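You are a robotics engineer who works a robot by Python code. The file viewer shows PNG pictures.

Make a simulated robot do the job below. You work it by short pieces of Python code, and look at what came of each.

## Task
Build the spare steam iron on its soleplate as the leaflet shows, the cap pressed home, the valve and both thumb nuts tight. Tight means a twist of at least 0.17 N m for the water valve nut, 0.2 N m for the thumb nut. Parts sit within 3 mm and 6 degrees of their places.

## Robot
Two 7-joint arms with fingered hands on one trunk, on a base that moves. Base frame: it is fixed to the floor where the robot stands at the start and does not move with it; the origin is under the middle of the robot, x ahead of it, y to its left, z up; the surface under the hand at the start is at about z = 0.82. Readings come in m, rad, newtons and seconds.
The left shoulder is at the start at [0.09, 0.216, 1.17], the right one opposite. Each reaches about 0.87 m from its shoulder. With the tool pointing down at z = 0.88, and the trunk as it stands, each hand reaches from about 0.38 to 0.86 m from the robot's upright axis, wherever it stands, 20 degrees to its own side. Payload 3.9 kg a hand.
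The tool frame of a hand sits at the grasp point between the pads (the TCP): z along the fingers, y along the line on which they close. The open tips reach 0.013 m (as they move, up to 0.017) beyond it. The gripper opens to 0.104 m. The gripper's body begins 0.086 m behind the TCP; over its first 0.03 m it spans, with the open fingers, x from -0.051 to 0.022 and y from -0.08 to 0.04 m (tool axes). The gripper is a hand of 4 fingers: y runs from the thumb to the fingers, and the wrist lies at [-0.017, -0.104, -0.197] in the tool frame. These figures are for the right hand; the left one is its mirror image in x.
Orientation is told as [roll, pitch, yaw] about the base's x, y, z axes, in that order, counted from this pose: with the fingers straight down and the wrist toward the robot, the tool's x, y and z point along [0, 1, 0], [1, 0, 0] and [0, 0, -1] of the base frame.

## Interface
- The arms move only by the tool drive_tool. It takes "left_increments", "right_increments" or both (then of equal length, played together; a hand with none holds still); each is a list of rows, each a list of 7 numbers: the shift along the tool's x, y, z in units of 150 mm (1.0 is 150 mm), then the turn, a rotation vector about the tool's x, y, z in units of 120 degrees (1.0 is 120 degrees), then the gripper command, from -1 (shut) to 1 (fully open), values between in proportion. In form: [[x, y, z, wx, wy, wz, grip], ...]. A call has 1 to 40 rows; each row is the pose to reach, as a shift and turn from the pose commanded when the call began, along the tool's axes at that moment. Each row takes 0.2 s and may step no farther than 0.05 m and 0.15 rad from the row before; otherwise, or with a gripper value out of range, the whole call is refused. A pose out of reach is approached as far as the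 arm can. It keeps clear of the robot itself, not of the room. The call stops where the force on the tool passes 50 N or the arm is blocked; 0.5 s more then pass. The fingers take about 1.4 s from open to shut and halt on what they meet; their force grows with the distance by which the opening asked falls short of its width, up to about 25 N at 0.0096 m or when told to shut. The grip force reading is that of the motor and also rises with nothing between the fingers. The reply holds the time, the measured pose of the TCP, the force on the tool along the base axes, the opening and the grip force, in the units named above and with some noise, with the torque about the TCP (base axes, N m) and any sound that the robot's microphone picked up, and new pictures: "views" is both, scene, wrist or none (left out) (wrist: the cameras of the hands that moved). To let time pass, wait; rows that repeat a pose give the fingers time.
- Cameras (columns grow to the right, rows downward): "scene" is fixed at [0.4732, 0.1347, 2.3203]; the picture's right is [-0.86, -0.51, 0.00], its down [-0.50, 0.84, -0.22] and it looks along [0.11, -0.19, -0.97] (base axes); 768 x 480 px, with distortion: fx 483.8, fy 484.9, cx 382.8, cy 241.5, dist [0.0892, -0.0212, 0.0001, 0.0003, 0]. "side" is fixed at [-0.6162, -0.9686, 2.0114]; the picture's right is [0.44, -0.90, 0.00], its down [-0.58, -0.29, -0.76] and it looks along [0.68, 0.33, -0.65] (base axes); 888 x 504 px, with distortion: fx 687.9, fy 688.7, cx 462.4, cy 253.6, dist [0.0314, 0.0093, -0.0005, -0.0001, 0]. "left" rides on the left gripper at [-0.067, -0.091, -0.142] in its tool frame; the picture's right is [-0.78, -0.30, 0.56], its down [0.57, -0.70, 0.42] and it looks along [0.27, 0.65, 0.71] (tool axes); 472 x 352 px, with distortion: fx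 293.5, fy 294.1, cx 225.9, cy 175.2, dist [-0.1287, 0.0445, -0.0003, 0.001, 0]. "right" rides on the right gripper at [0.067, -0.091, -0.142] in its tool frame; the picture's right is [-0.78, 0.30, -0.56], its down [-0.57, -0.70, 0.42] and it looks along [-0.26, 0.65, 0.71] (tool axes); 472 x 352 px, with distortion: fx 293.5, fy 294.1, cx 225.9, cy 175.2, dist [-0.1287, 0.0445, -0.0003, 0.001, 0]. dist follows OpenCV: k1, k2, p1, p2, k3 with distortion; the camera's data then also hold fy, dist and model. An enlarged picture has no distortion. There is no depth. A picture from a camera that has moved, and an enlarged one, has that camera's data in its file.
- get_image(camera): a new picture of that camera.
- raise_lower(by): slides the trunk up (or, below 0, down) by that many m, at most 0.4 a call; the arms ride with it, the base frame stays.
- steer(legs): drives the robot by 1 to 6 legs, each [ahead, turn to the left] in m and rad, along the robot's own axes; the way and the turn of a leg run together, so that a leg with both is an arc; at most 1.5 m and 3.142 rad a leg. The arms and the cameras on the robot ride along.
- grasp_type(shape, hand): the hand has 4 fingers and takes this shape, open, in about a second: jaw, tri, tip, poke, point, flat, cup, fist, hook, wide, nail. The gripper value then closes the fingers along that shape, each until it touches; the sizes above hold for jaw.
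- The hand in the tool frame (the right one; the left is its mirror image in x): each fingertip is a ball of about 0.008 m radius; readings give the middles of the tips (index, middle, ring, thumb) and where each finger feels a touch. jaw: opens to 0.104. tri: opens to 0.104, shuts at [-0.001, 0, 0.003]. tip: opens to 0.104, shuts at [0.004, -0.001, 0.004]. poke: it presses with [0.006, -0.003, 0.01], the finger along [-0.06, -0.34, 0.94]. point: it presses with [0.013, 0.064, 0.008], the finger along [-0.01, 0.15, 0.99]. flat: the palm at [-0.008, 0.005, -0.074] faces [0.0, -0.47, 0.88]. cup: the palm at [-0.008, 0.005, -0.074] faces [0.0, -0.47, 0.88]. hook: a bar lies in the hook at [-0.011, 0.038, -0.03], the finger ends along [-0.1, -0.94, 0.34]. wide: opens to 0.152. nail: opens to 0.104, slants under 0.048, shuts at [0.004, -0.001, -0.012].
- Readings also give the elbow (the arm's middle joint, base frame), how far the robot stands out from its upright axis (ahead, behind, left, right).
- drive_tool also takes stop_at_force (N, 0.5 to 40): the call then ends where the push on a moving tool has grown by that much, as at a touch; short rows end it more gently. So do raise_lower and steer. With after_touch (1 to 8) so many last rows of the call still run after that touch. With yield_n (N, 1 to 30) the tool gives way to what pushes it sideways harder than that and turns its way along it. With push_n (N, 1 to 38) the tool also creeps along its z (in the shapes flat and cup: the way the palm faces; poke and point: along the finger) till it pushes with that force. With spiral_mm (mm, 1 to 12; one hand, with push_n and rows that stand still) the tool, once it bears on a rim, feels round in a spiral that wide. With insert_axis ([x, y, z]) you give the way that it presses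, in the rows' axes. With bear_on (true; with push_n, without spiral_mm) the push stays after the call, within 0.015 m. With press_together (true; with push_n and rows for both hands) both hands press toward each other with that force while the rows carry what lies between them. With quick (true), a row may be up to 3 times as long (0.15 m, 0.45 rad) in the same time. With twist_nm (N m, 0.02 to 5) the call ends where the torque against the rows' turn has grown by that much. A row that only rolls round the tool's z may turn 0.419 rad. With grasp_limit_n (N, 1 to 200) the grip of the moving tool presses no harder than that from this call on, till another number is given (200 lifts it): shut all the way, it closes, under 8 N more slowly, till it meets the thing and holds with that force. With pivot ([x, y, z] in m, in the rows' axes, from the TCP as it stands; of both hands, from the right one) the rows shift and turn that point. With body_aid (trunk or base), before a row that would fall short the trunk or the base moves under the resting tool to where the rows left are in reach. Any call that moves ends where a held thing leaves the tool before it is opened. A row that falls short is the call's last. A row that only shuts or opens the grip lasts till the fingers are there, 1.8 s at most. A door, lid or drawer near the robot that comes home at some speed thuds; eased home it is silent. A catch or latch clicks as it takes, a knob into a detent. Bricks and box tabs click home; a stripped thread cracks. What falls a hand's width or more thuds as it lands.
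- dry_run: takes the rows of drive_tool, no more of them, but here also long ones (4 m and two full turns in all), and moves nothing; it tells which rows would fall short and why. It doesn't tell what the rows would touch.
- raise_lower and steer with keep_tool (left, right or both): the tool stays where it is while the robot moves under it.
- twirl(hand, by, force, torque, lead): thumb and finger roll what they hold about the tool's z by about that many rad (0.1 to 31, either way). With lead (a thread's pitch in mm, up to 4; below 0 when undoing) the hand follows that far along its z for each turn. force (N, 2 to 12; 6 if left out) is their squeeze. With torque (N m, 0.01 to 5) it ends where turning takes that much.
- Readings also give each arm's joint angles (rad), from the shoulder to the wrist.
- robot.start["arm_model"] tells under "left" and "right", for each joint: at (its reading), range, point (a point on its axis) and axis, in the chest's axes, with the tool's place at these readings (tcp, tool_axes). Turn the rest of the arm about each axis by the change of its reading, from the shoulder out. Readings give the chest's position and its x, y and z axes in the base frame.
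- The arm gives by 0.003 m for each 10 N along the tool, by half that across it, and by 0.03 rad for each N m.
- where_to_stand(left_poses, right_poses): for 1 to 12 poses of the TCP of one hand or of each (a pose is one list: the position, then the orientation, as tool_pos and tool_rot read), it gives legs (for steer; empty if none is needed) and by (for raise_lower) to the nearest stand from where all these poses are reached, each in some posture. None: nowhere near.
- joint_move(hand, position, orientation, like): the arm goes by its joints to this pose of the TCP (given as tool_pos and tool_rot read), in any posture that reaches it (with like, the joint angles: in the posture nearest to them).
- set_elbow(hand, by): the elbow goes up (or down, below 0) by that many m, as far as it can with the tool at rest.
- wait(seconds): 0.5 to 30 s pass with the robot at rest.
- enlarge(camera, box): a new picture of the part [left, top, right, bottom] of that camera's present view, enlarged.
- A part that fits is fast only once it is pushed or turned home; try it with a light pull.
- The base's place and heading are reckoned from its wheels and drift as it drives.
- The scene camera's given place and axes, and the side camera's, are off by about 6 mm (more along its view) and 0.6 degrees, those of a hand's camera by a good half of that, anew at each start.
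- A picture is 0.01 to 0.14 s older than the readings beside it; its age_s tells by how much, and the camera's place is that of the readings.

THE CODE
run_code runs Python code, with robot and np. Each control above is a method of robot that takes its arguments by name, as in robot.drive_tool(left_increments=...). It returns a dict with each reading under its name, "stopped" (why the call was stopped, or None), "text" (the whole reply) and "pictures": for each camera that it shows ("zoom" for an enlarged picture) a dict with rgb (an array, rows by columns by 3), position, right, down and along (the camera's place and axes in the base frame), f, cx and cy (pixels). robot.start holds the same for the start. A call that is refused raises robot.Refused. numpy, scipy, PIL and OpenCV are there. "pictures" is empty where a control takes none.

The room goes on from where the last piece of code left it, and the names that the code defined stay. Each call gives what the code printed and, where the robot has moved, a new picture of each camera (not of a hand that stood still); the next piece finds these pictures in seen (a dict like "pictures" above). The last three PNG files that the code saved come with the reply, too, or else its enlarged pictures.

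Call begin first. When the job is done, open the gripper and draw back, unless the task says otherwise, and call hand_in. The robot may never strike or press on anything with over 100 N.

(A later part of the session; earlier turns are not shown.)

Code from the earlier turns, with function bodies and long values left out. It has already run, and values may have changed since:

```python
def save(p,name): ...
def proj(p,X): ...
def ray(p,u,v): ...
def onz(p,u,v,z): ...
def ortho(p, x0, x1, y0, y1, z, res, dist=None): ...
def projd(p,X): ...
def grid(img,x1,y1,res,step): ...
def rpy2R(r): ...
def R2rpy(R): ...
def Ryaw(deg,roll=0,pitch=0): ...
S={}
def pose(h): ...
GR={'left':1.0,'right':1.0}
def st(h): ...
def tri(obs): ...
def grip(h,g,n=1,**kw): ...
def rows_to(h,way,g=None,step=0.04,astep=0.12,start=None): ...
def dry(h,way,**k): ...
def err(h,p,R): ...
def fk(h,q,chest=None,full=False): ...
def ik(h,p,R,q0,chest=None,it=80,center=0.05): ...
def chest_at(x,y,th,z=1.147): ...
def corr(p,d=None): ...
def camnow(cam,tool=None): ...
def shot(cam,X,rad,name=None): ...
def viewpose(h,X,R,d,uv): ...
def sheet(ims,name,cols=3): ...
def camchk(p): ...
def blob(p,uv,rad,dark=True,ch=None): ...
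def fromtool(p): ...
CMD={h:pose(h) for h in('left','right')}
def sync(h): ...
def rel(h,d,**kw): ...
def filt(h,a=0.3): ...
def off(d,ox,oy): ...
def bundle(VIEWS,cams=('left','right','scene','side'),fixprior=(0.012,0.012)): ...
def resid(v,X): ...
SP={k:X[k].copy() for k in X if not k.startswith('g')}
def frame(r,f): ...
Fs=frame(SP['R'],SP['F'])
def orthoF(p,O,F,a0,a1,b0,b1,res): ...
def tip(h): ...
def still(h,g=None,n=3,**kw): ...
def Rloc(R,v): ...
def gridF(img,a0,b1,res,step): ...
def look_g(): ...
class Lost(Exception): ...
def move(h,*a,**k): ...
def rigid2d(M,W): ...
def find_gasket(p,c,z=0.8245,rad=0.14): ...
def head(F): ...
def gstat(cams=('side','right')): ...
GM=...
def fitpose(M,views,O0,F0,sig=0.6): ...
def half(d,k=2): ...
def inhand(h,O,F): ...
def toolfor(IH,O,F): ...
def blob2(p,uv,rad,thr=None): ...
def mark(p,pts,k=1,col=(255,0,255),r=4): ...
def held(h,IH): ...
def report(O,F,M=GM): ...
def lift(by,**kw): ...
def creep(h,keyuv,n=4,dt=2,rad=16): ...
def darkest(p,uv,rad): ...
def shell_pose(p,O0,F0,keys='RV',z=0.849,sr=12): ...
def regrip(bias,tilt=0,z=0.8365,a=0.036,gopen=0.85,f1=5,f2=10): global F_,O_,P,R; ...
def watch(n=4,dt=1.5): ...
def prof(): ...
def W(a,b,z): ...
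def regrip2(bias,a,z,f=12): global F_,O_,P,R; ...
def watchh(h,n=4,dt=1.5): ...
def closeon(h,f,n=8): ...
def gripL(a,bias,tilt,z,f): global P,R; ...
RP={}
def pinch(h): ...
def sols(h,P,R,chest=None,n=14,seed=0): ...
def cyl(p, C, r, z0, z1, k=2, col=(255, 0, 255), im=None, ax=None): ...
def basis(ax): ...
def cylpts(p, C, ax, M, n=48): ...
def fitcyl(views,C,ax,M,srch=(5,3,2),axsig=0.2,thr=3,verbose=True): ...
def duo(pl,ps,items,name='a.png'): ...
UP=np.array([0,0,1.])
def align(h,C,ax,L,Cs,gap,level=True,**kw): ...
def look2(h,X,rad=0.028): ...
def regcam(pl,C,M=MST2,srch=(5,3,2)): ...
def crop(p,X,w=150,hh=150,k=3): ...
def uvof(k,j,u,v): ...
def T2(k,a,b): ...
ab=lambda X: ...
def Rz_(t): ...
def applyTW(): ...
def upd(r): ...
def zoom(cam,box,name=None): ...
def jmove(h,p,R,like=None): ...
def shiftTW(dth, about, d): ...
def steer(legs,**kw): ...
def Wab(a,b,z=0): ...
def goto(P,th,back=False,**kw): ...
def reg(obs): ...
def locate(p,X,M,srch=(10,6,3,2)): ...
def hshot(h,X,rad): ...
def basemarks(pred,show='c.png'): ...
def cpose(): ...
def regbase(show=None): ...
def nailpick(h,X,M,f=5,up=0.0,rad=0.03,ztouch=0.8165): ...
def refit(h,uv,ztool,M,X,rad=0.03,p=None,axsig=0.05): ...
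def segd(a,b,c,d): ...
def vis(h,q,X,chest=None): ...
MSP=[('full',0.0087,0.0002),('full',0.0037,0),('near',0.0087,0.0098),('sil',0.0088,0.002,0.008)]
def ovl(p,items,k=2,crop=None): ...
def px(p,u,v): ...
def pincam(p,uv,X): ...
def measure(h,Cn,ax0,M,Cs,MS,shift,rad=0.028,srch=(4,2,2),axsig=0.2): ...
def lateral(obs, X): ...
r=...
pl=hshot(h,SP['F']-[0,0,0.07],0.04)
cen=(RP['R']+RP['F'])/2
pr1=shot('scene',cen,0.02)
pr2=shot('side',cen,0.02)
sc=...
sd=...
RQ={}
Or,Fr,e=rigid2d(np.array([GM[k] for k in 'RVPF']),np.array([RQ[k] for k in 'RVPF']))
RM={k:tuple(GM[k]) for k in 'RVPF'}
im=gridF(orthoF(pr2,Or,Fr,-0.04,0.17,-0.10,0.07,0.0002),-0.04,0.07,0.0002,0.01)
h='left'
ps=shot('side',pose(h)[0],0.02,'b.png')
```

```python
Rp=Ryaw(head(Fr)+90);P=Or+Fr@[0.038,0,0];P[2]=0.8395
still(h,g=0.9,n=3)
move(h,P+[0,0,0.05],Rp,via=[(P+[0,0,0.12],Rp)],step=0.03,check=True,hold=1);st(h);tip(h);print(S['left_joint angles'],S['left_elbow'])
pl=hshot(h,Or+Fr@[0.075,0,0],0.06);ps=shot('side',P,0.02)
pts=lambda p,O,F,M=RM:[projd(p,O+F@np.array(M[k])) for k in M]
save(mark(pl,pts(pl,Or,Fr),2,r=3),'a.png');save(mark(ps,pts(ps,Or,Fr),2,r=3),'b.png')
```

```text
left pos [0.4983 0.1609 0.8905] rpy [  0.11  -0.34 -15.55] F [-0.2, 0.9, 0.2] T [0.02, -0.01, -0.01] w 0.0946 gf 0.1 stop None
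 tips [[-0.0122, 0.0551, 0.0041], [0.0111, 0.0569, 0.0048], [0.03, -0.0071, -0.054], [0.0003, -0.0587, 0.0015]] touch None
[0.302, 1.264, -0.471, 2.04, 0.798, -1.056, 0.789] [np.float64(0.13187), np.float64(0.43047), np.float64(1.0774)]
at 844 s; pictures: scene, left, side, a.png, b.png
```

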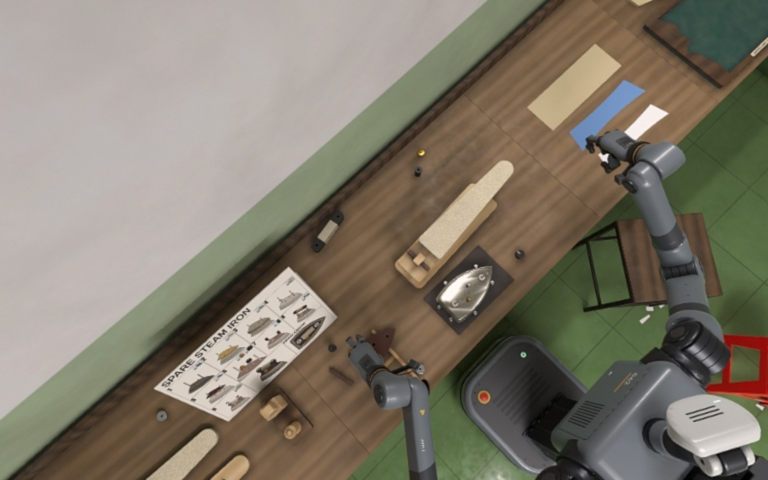

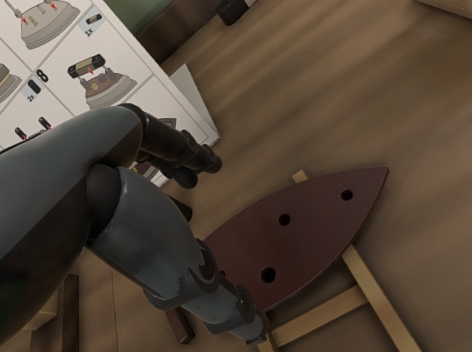

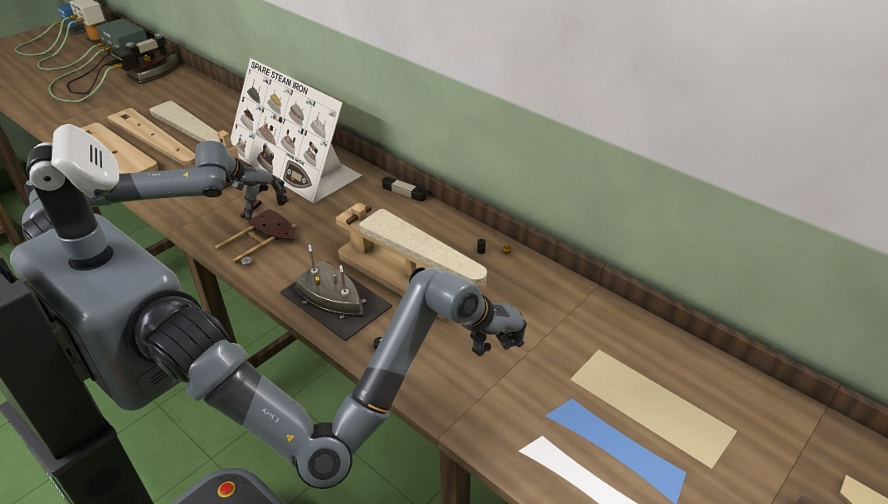

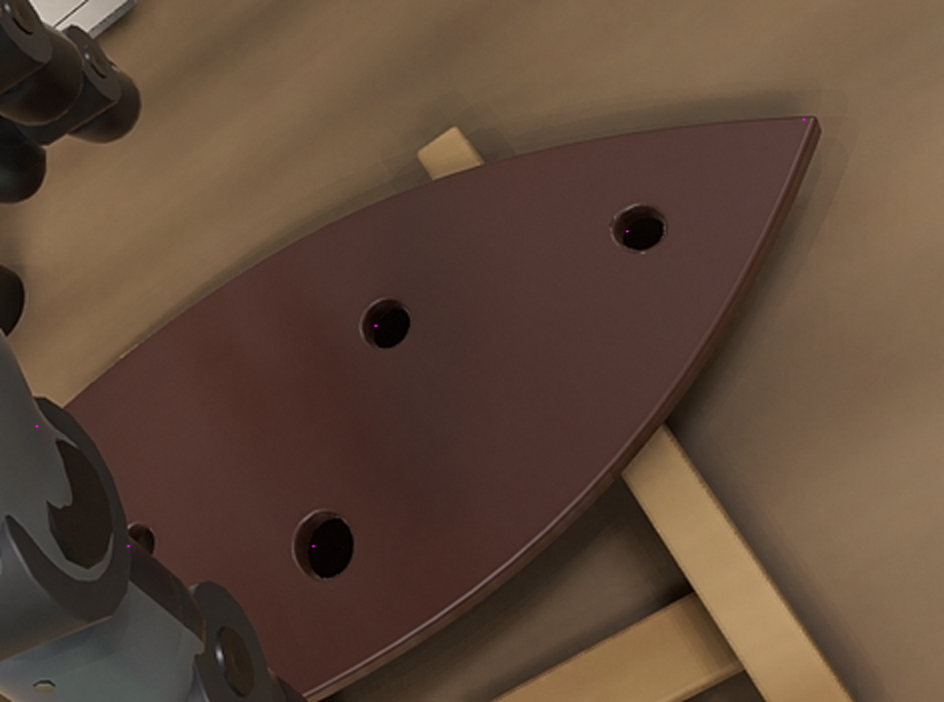

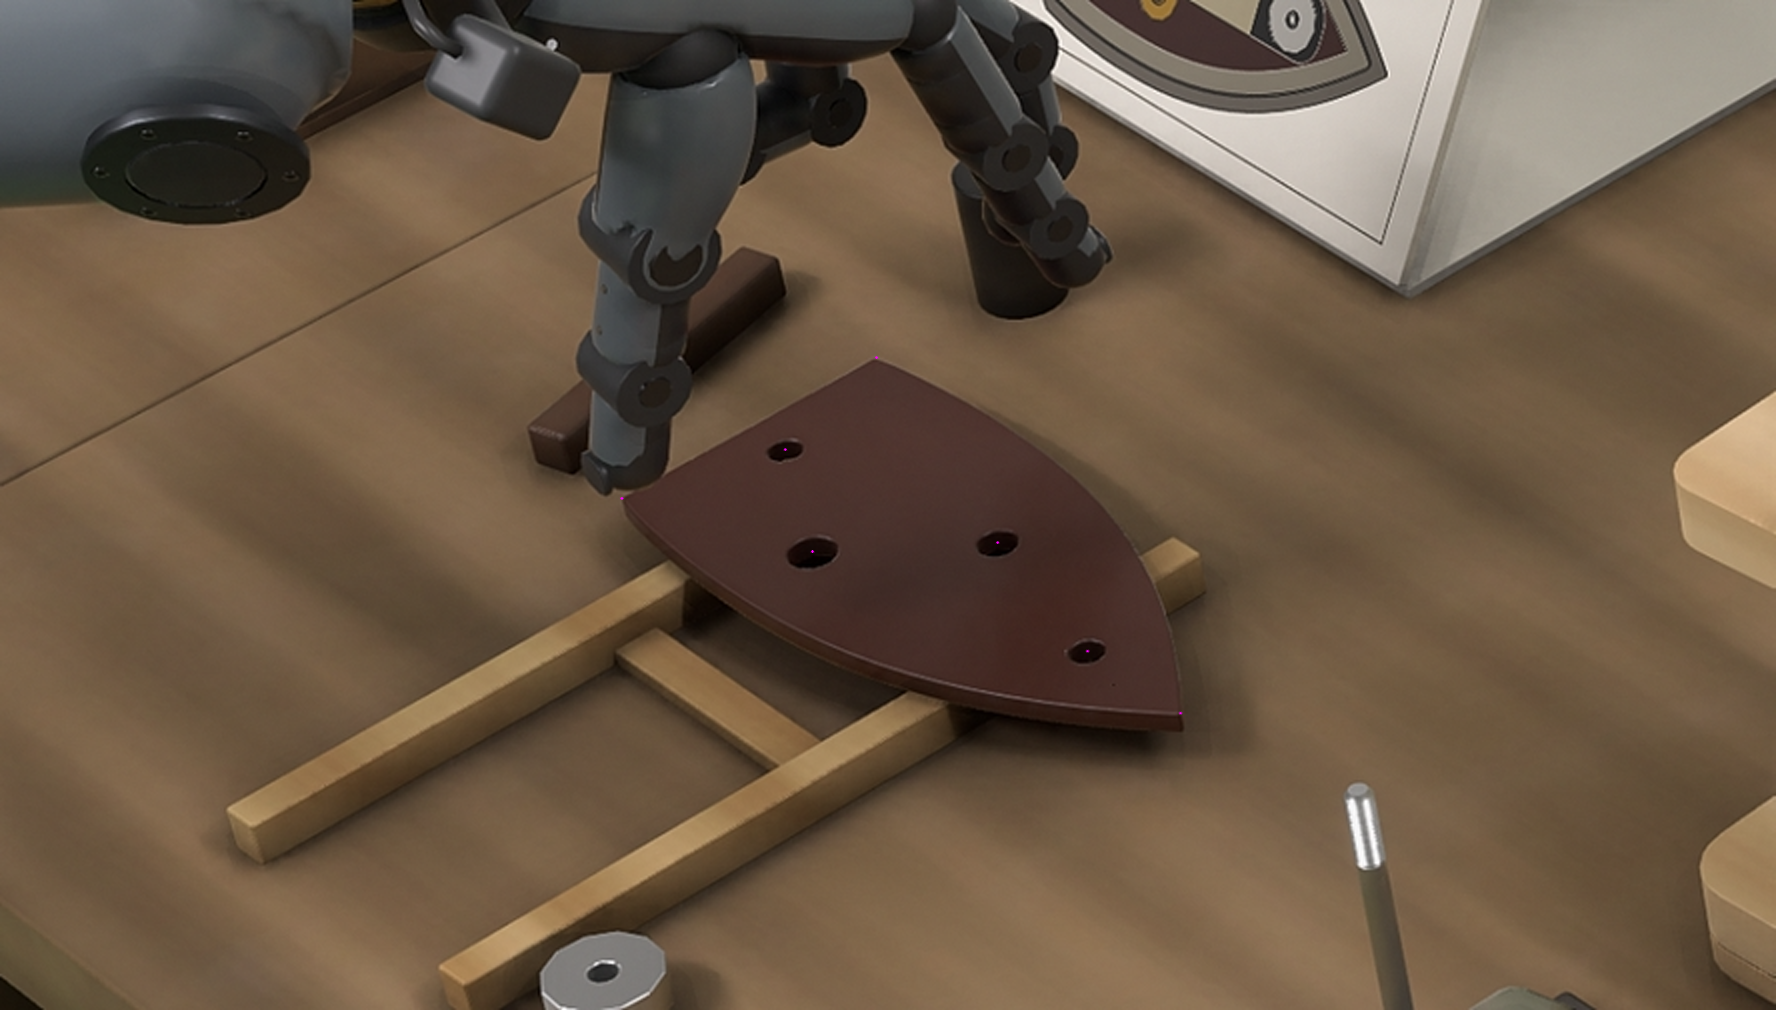

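```python
pk=half(dict(V=(322,544),P=(384,323),F=(638,228)))
d=np.mean([onz(pl,*pk[k],Or[2])-(Or+Fr@np.array(RM[k])) for k in pk],0);print(d*1000)
P2=P+[d[0],d[1],0]+Rp@[0,0.001,0]
move(h,P2+[0,0,0.018],Rp,step=0.015)
r=move(h,P2,Rp,step=0.003,stop_at_force=2);st(h);tip(h)
ps=shot('side',P,0.02);pl=hshot(h,Or+Fr@[0.06,0,0],0.07)
def tipsW(h): p,R=CMD[h];return [p+R@np.array(t) for t in S[h+'_fingertips']]
save(mark(ps,[projd(ps,t) for t in tipsW(h)],2,r=4),'b.png');save(mark(pl,[projd(pl,t) for t in tipsW(h)],2,r=4),'a.png')
```

```text
[-1.0543 -1.4868  0.    ]
left pos [0.5009 0.1591 0.8414] rpy [  0.11  -0.34 -15.55] F [0.1, 0.0, 0.0] T [0.0, 0.0, 0.03] w 0.0946 gf 0.0 stop None
 tips [[-0.0122, 0.0551, 0.0041], [0.0111, 0.0569, 0.0048], [0.03, -0.0071, -0.054], [0.0003, -0.0587, 0.0015]] touch None
at 848 s; pictures: scene, left, side, b.png, a.png
```

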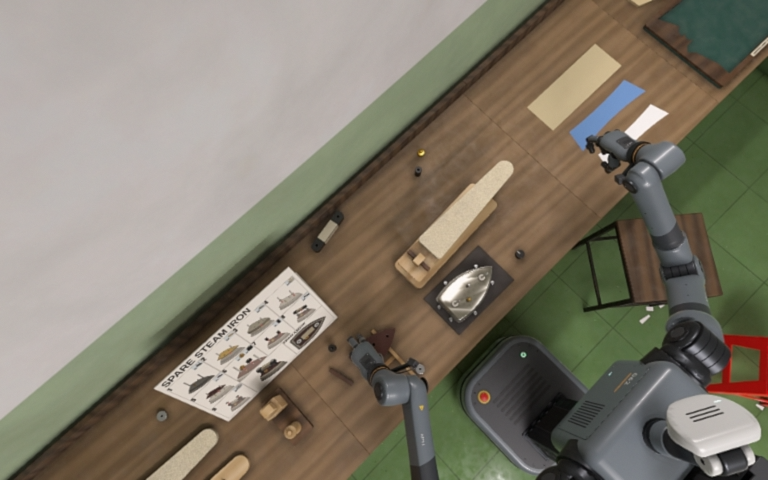

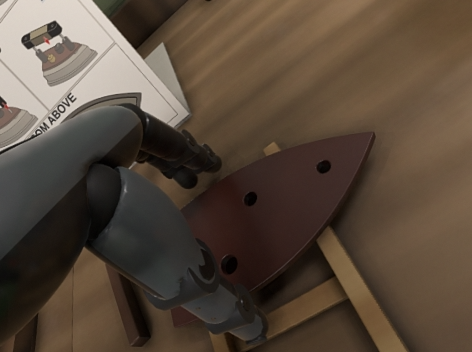

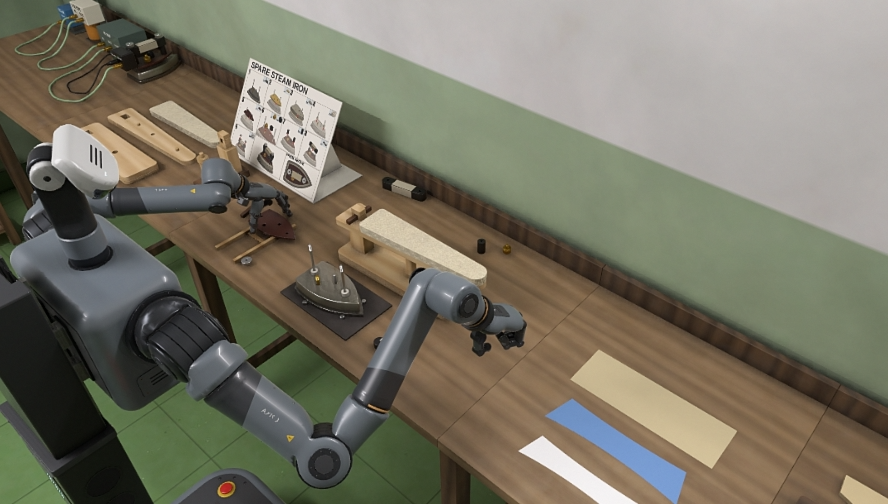

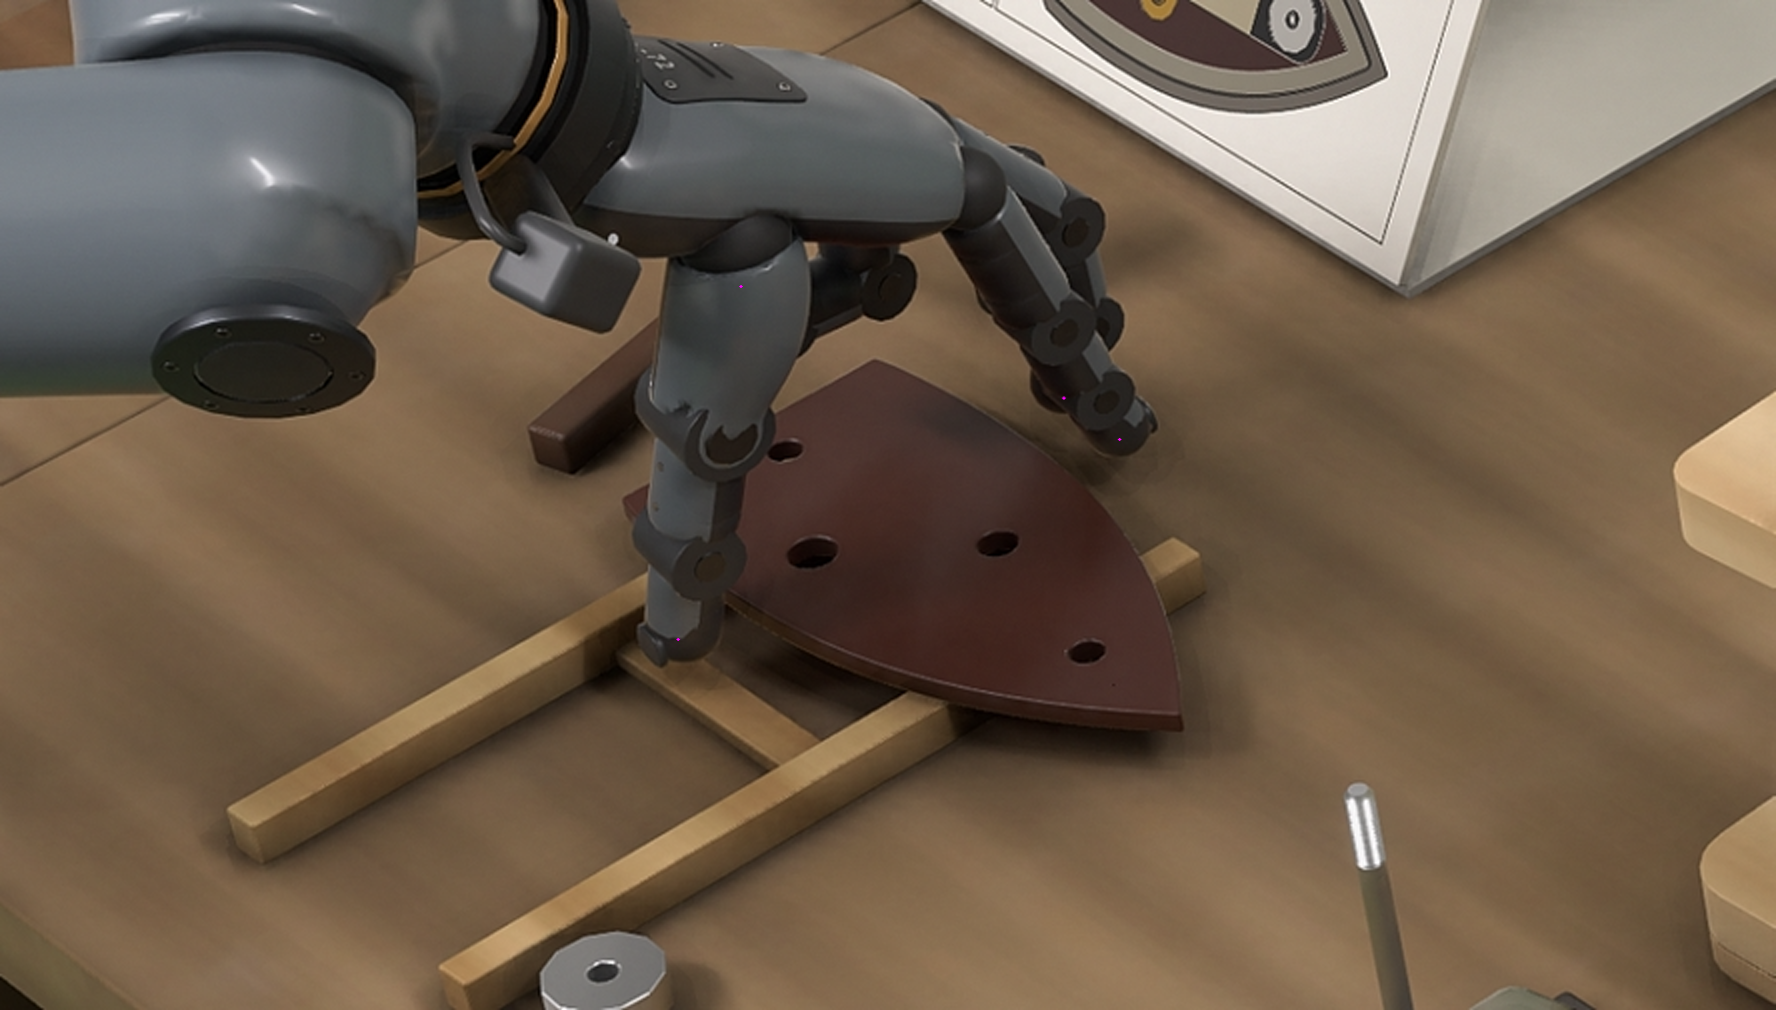

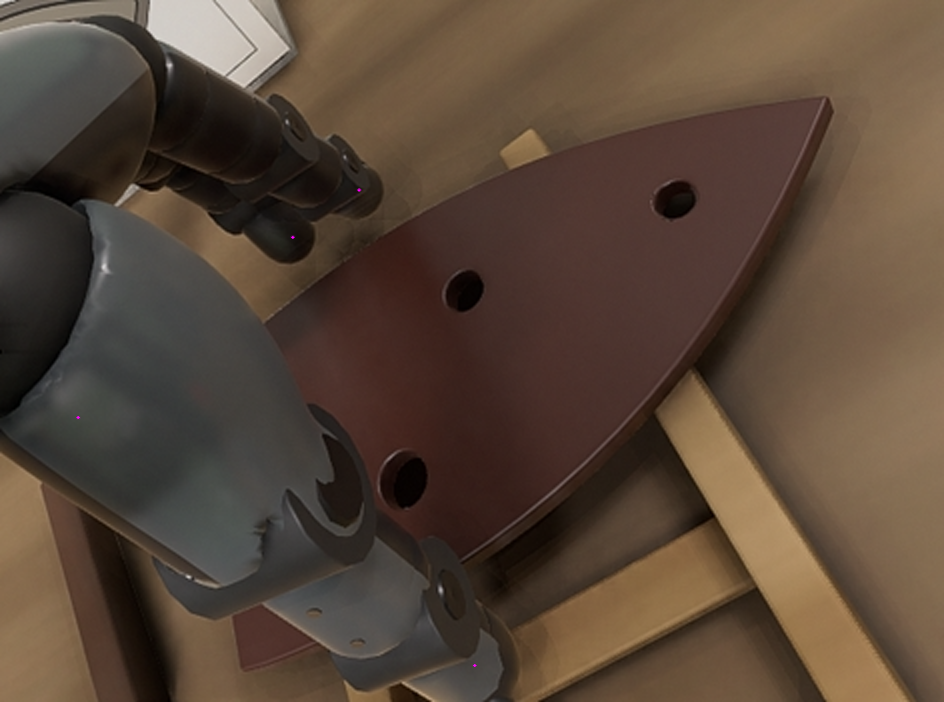

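```python
r=rel(h,[0,0,-0.0024],step=0.001,stop_at_force=1.5);st(h)
still(h,g=0.68,n=3);tip(h)
closeon(h,9)
ps=shot('side',P,0.02);pl=hshot(h,Or+Fr@[0.06,0,0],0.07)
save(mark(ps,pts(ps,Or,Fr),2,r=3),'b.png');save(mark(pl,[],2,r=4),'a.png')
```

```text
left pos [0.4992 0.1577 0.8396] rpy [  0.11  -0.34 -15.55] F [-0.9, 0.1, -0.4] T [0.01, -0.01, -0.01] w 0.0946 gf 0.1 stop None
 tips [[-0.0121, 0.0519, 0.0038], [0.0108, 0.0516, 0.0042], [0.03, -0.0071, -0.054], [-0.0001, -0.0528, 0.0033]] touch None
left pos [0.4992 0.1577 0.8396] rpy [  0.11  -0.34 -15.55] F [-0.1, 0.1, -0.3] T [-0.03, 0.0, 0.02] w 0.0761 gf 8.9 stop None
 tips [[-0.0113, 0.0435, 0.0041], [0.0116, 0.0445, 0.0042], [0.03, -0.0048, -0.0631], [-0.0001, -0.0474, 0.0029]] touch [[-0.0101, 0.039, 0.0037], [0.0113, 0.0395, 0.0037], None, [0.0006, -0.0408, 0.0023]]
at 852 s; pictures: scene, left, side, b.png, a.png
```

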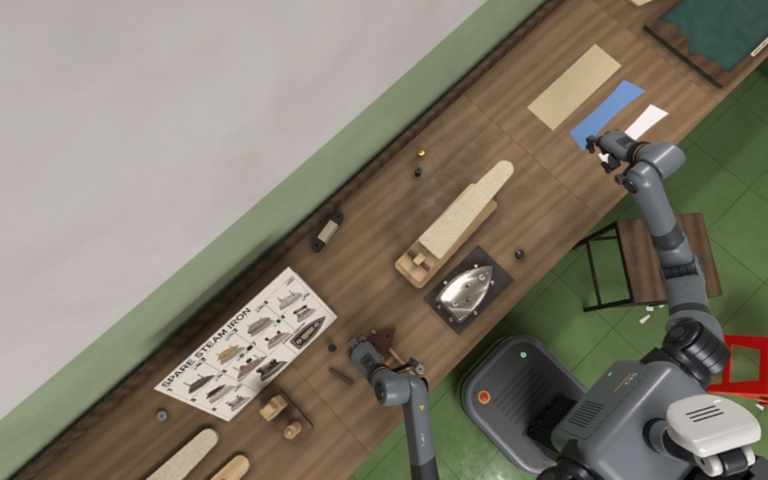

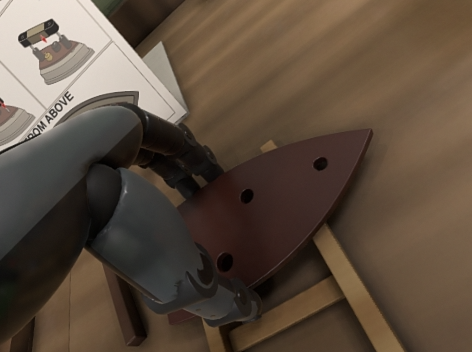

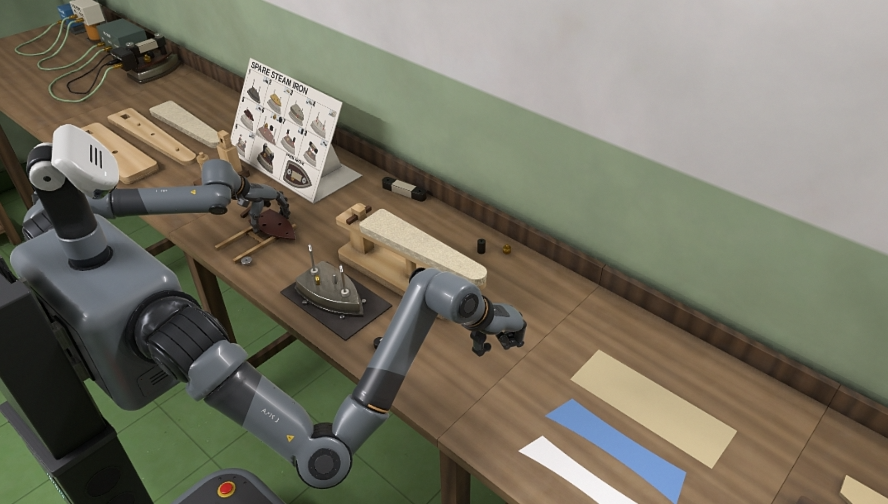

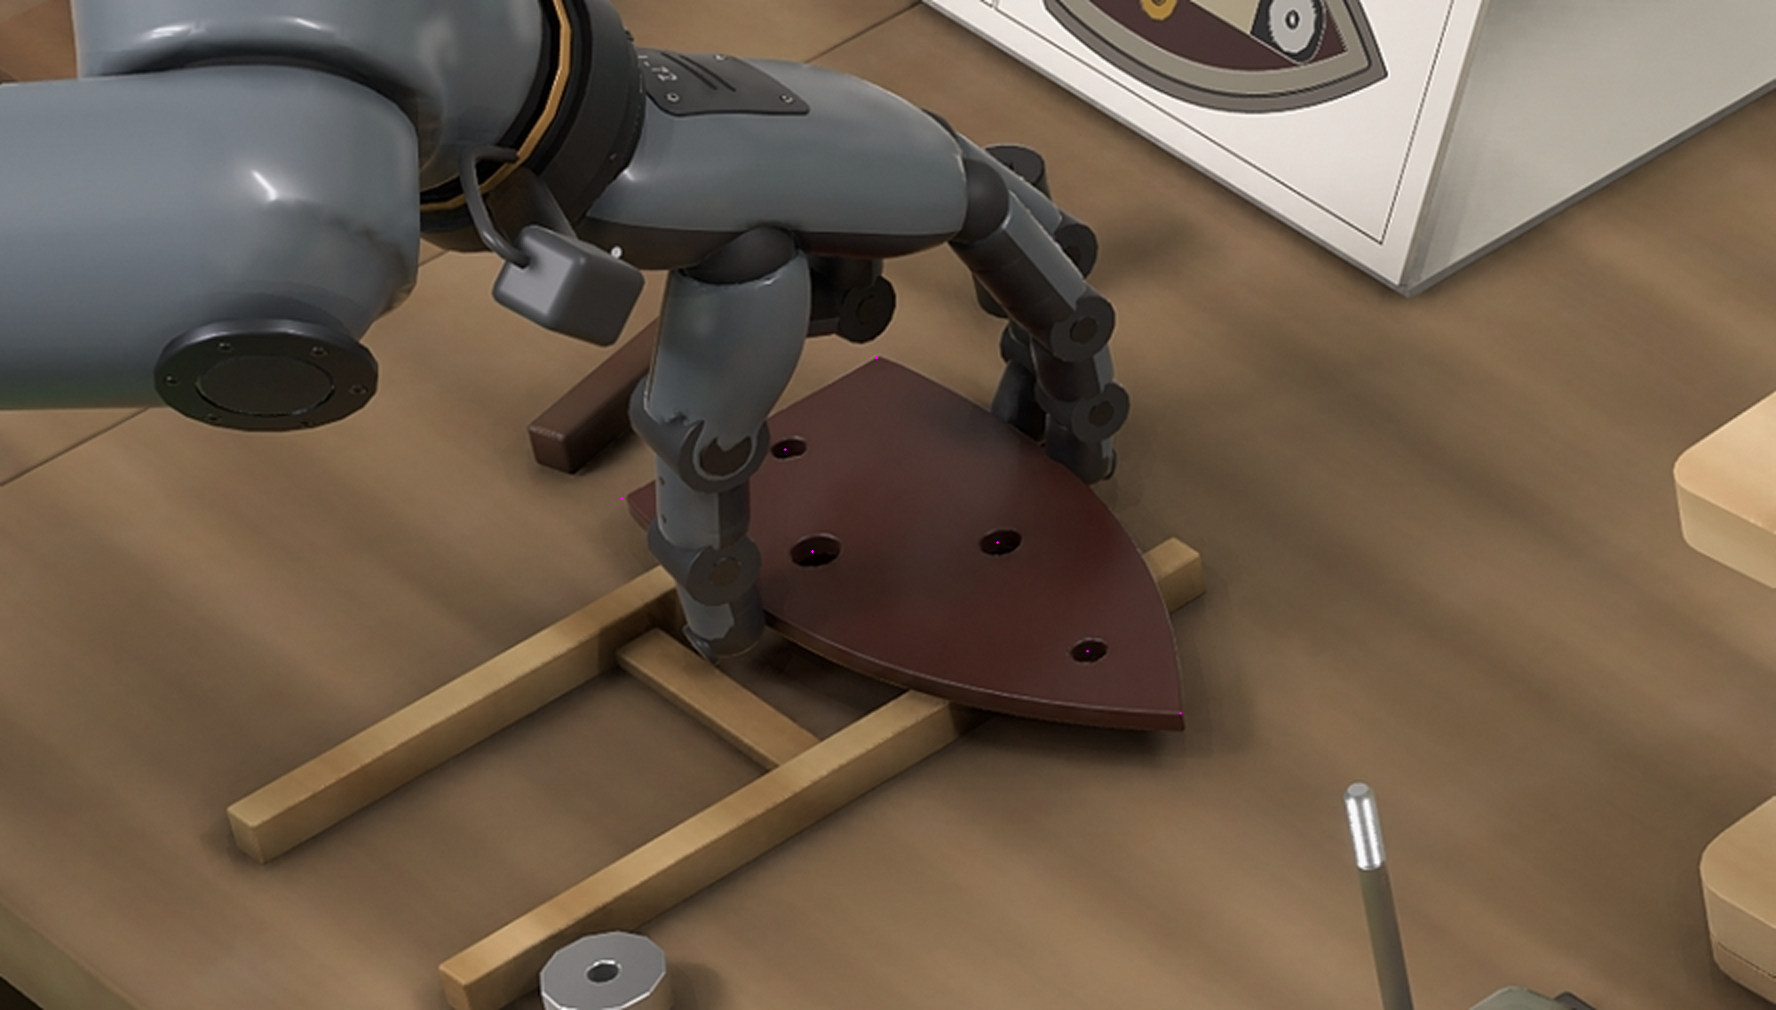

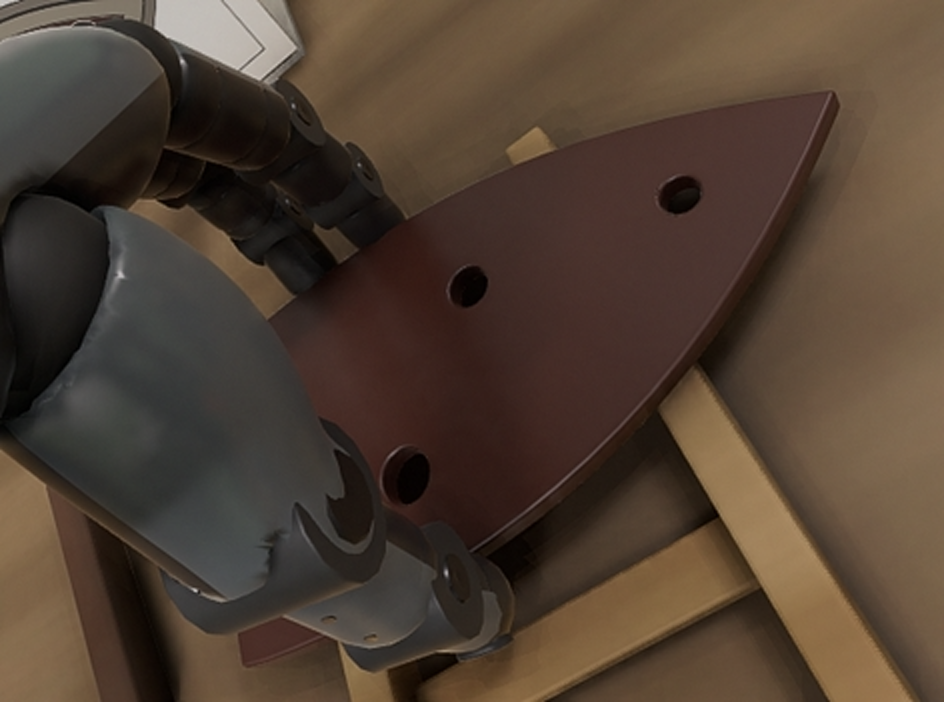

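```python
rel(h,[0,0,0.007],step=0.003);st(h);tip(h)
p1=hshot(h,Or+Fr@[0.06,0,0.007],0.07)
upd(robot.wait(seconds=3));st(h);tip(h)
p2=hshot(h,Or+Fr@[0.06,0,0.007],0.07);ps=shot('side',P,0.02)
sheet([mark(p1,[],2),mark(p2,[],2)],'a.png',2);save(mark(ps,pts(ps,Or+[0,0,0.007],Fr),2,r=3),'b.png')
```

```text
left pos [0.5002 0.1581 0.8456] rpy [  0.11  -0.34 -15.55] F [-0.2, -0.3, -0.6] T [0.0, 0.02, -0.02] w 0.0761 gf 9.2 stop None
 tips [[-0.0113, 0.0435, 0.0041], [0.0116, 0.0445, 0.0042], [0.03, -0.0048, -0.0631], [-0.0001, -0.0474, 0.0029]] touch [[-0.0103, 0.0379, 0.0033], [0.0111, 0.039, 0.0039], None, [0.0012, -0.041, 0.0022]]
left pos [0.5002 0.1581 0.8455] rpy [  0.11  -0.34 -15.55] F [-0.4, 0.3, -0.3] T [0.01, 0.02, 0.0] w 0.0761 gf 9.3 stop None
 tips [[-0.0113, 0.0435, 0.0041], [0.0116, 0.0445, 0.0042], [0.03, -0.0048, -0.0631], [-0.0001, -0.0474, 0.0029]] touch [[-0.01, 0.0374, 0.0043], [0.0108, 0.0398, 0.0041], None, [0.0009, -0.0408, 0.0028]]
at 856 s; pictures: scene, left, side, a.png, b.png
```

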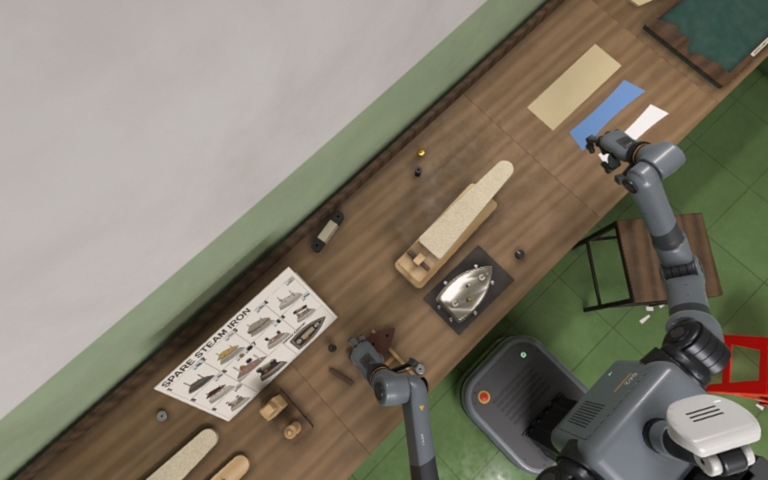

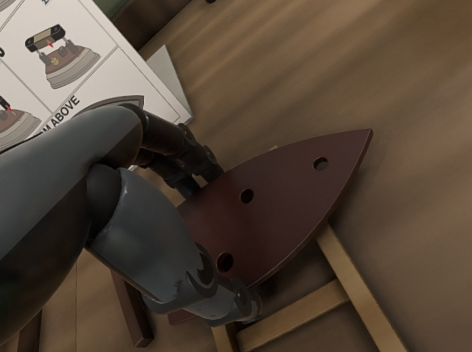

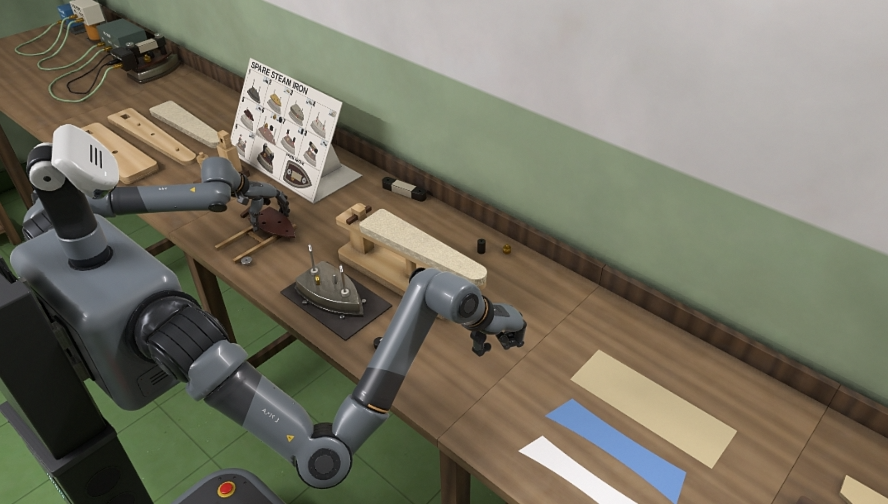

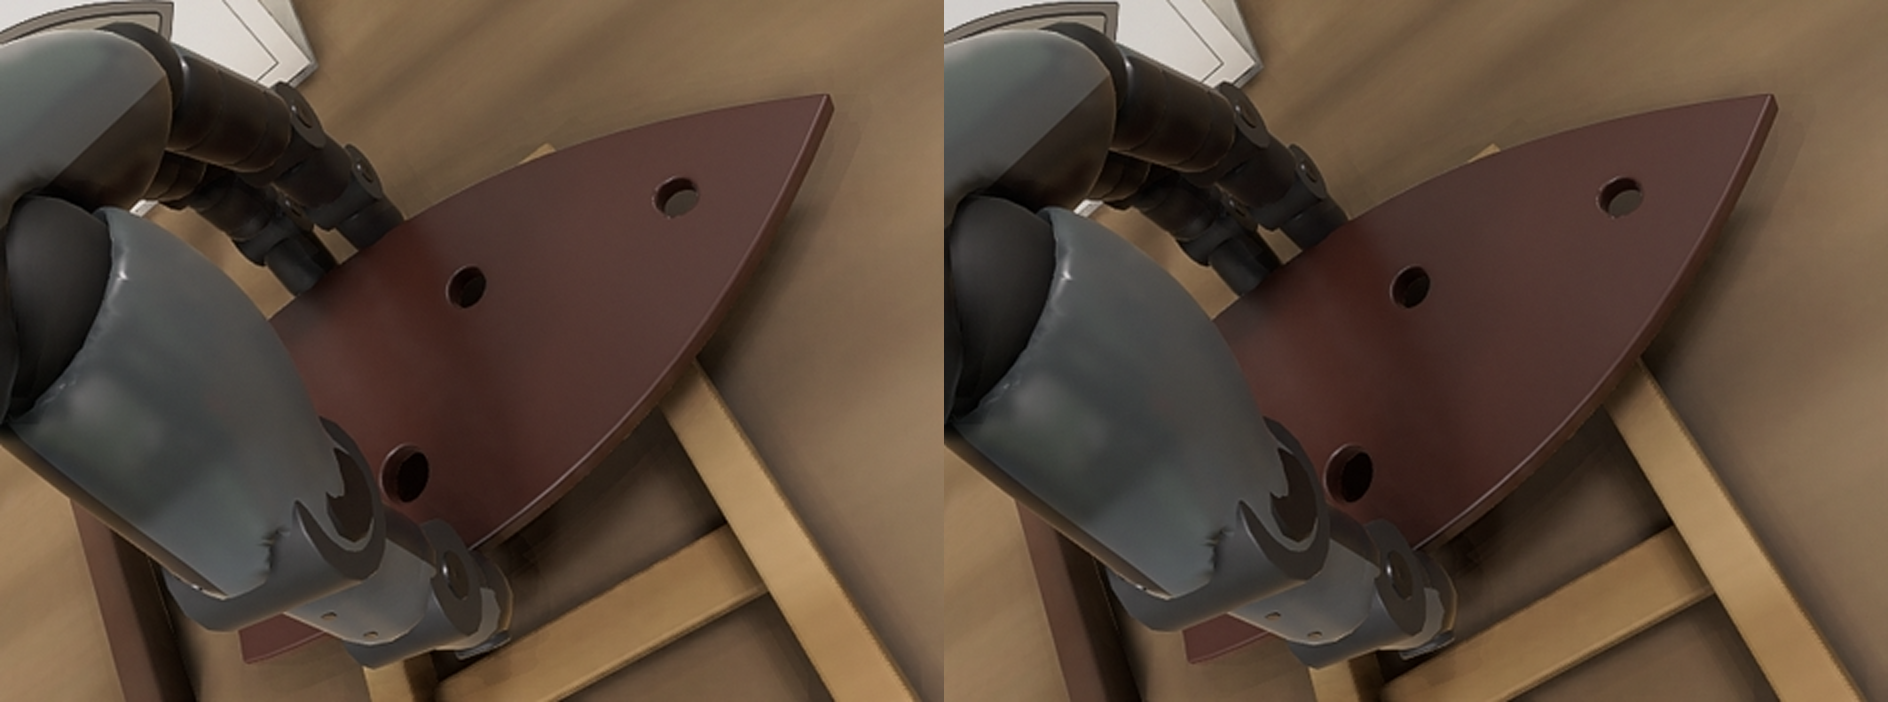

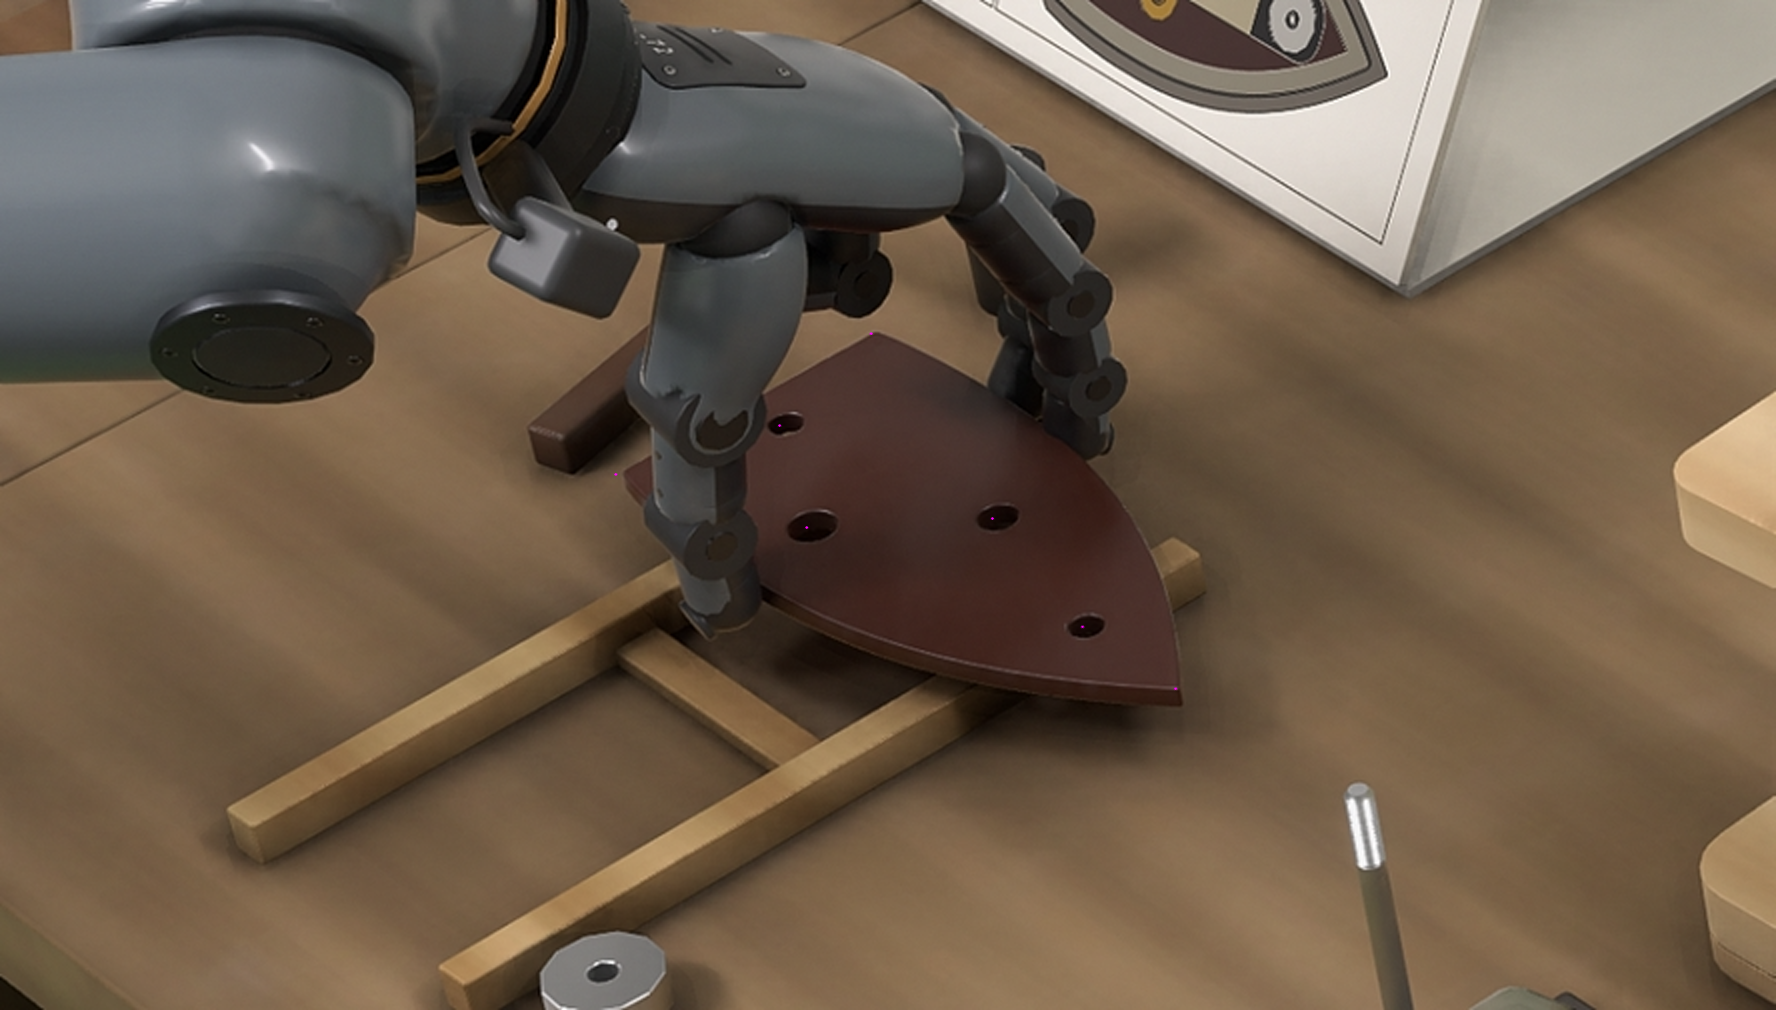

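```python
sync(h);IHr=inhand(h,Or+[0.0007,-0.0002,0.007],Fr);print(IHr)
Fs2=frame(SP['R'],SP['F']);print(head(Fs2),head(Fs))
Ot=np.r_[SP['R'][:2],0.9585+0.005+0.012];Pt,Rt=toolfor(IHr,Ot,Fs)
sols(h,Pt,Rt,n=4)
move(h,Pt,Rt,via=[(CMD[h][0]+[0,0,0.05],None),(np.array([0.42,0.10,0.995]),Rt),(np.array([0.36,-0.02,0.995]),Rt),(Pt+[0,0,0.018],Rt)],step=0.02,check=True,hold=1);st(h);tip(h);print(S['left_joint angles'],S['left_elbow'])
def views3(h,O,F):
    c=O+F@[0.06,0,0];return hshot(h,O+F@[0.075,0,-0.01],0.07),shot('side',c,0.02),shot('scene',c,0.02)
def show3(V,O,F,M=RM):
    for p,n in zip(V,'abc'):
        im=mark(p,pts(p,O,F,M),2,r=3);im=mark(im,[(projd(p,SP[k])+.5)*2-.5 for k in 'RFVP'],1,(0,255,0),4);save(im,n+'.png')
O,F=held(h,IHr);V3=views3(h,O,F);show3(V3,O,F)
```

```text
(array([ 0.039 , -0.0005,  0.0005]), array([[-1.    , -0.0002,  0.002 ],
       [-0.0002,  1.    ,  0.006 ],
       [-0.002 ,  0.006 , -1.    ]]))
-105.63467827724884 -105.57159845723632
  m 0.26 [ 1.27  0.87 -1.27  2.25  0.79 -1.57  1.63] elbow [0.28 0.26 1.15]
left pos [ 0.3457 -0.1312  0.9766] rpy [  0.    -0.34 -15.43] F [-0.4, -0.3, -0.5] T [-0.02, -0.01, 0.0] w 0.0785 gf 8.7 stop None
 tips [[-0.0109, 0.0441, 0.0056], [0.0116, 0.0445, 0.0042], [0.0303, -0.0036, -0.0643], [-0.0001, -0.0474, 0.0029]] touch [[-0.0103, 0.0382, 0.0039], [0.011, 0.0389, 0.0037], None, [0.0001, -0.0412, 0.0014]]
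[0.991, 0.691, -1.012, 2.211, 0.607, -1.768, 1.424] [np.float64(0.26147), np.float64(0.24471), np.float64(1.0636)]
at 862 s; pictures: scene, left, side, a.png, b.png, c.png
```

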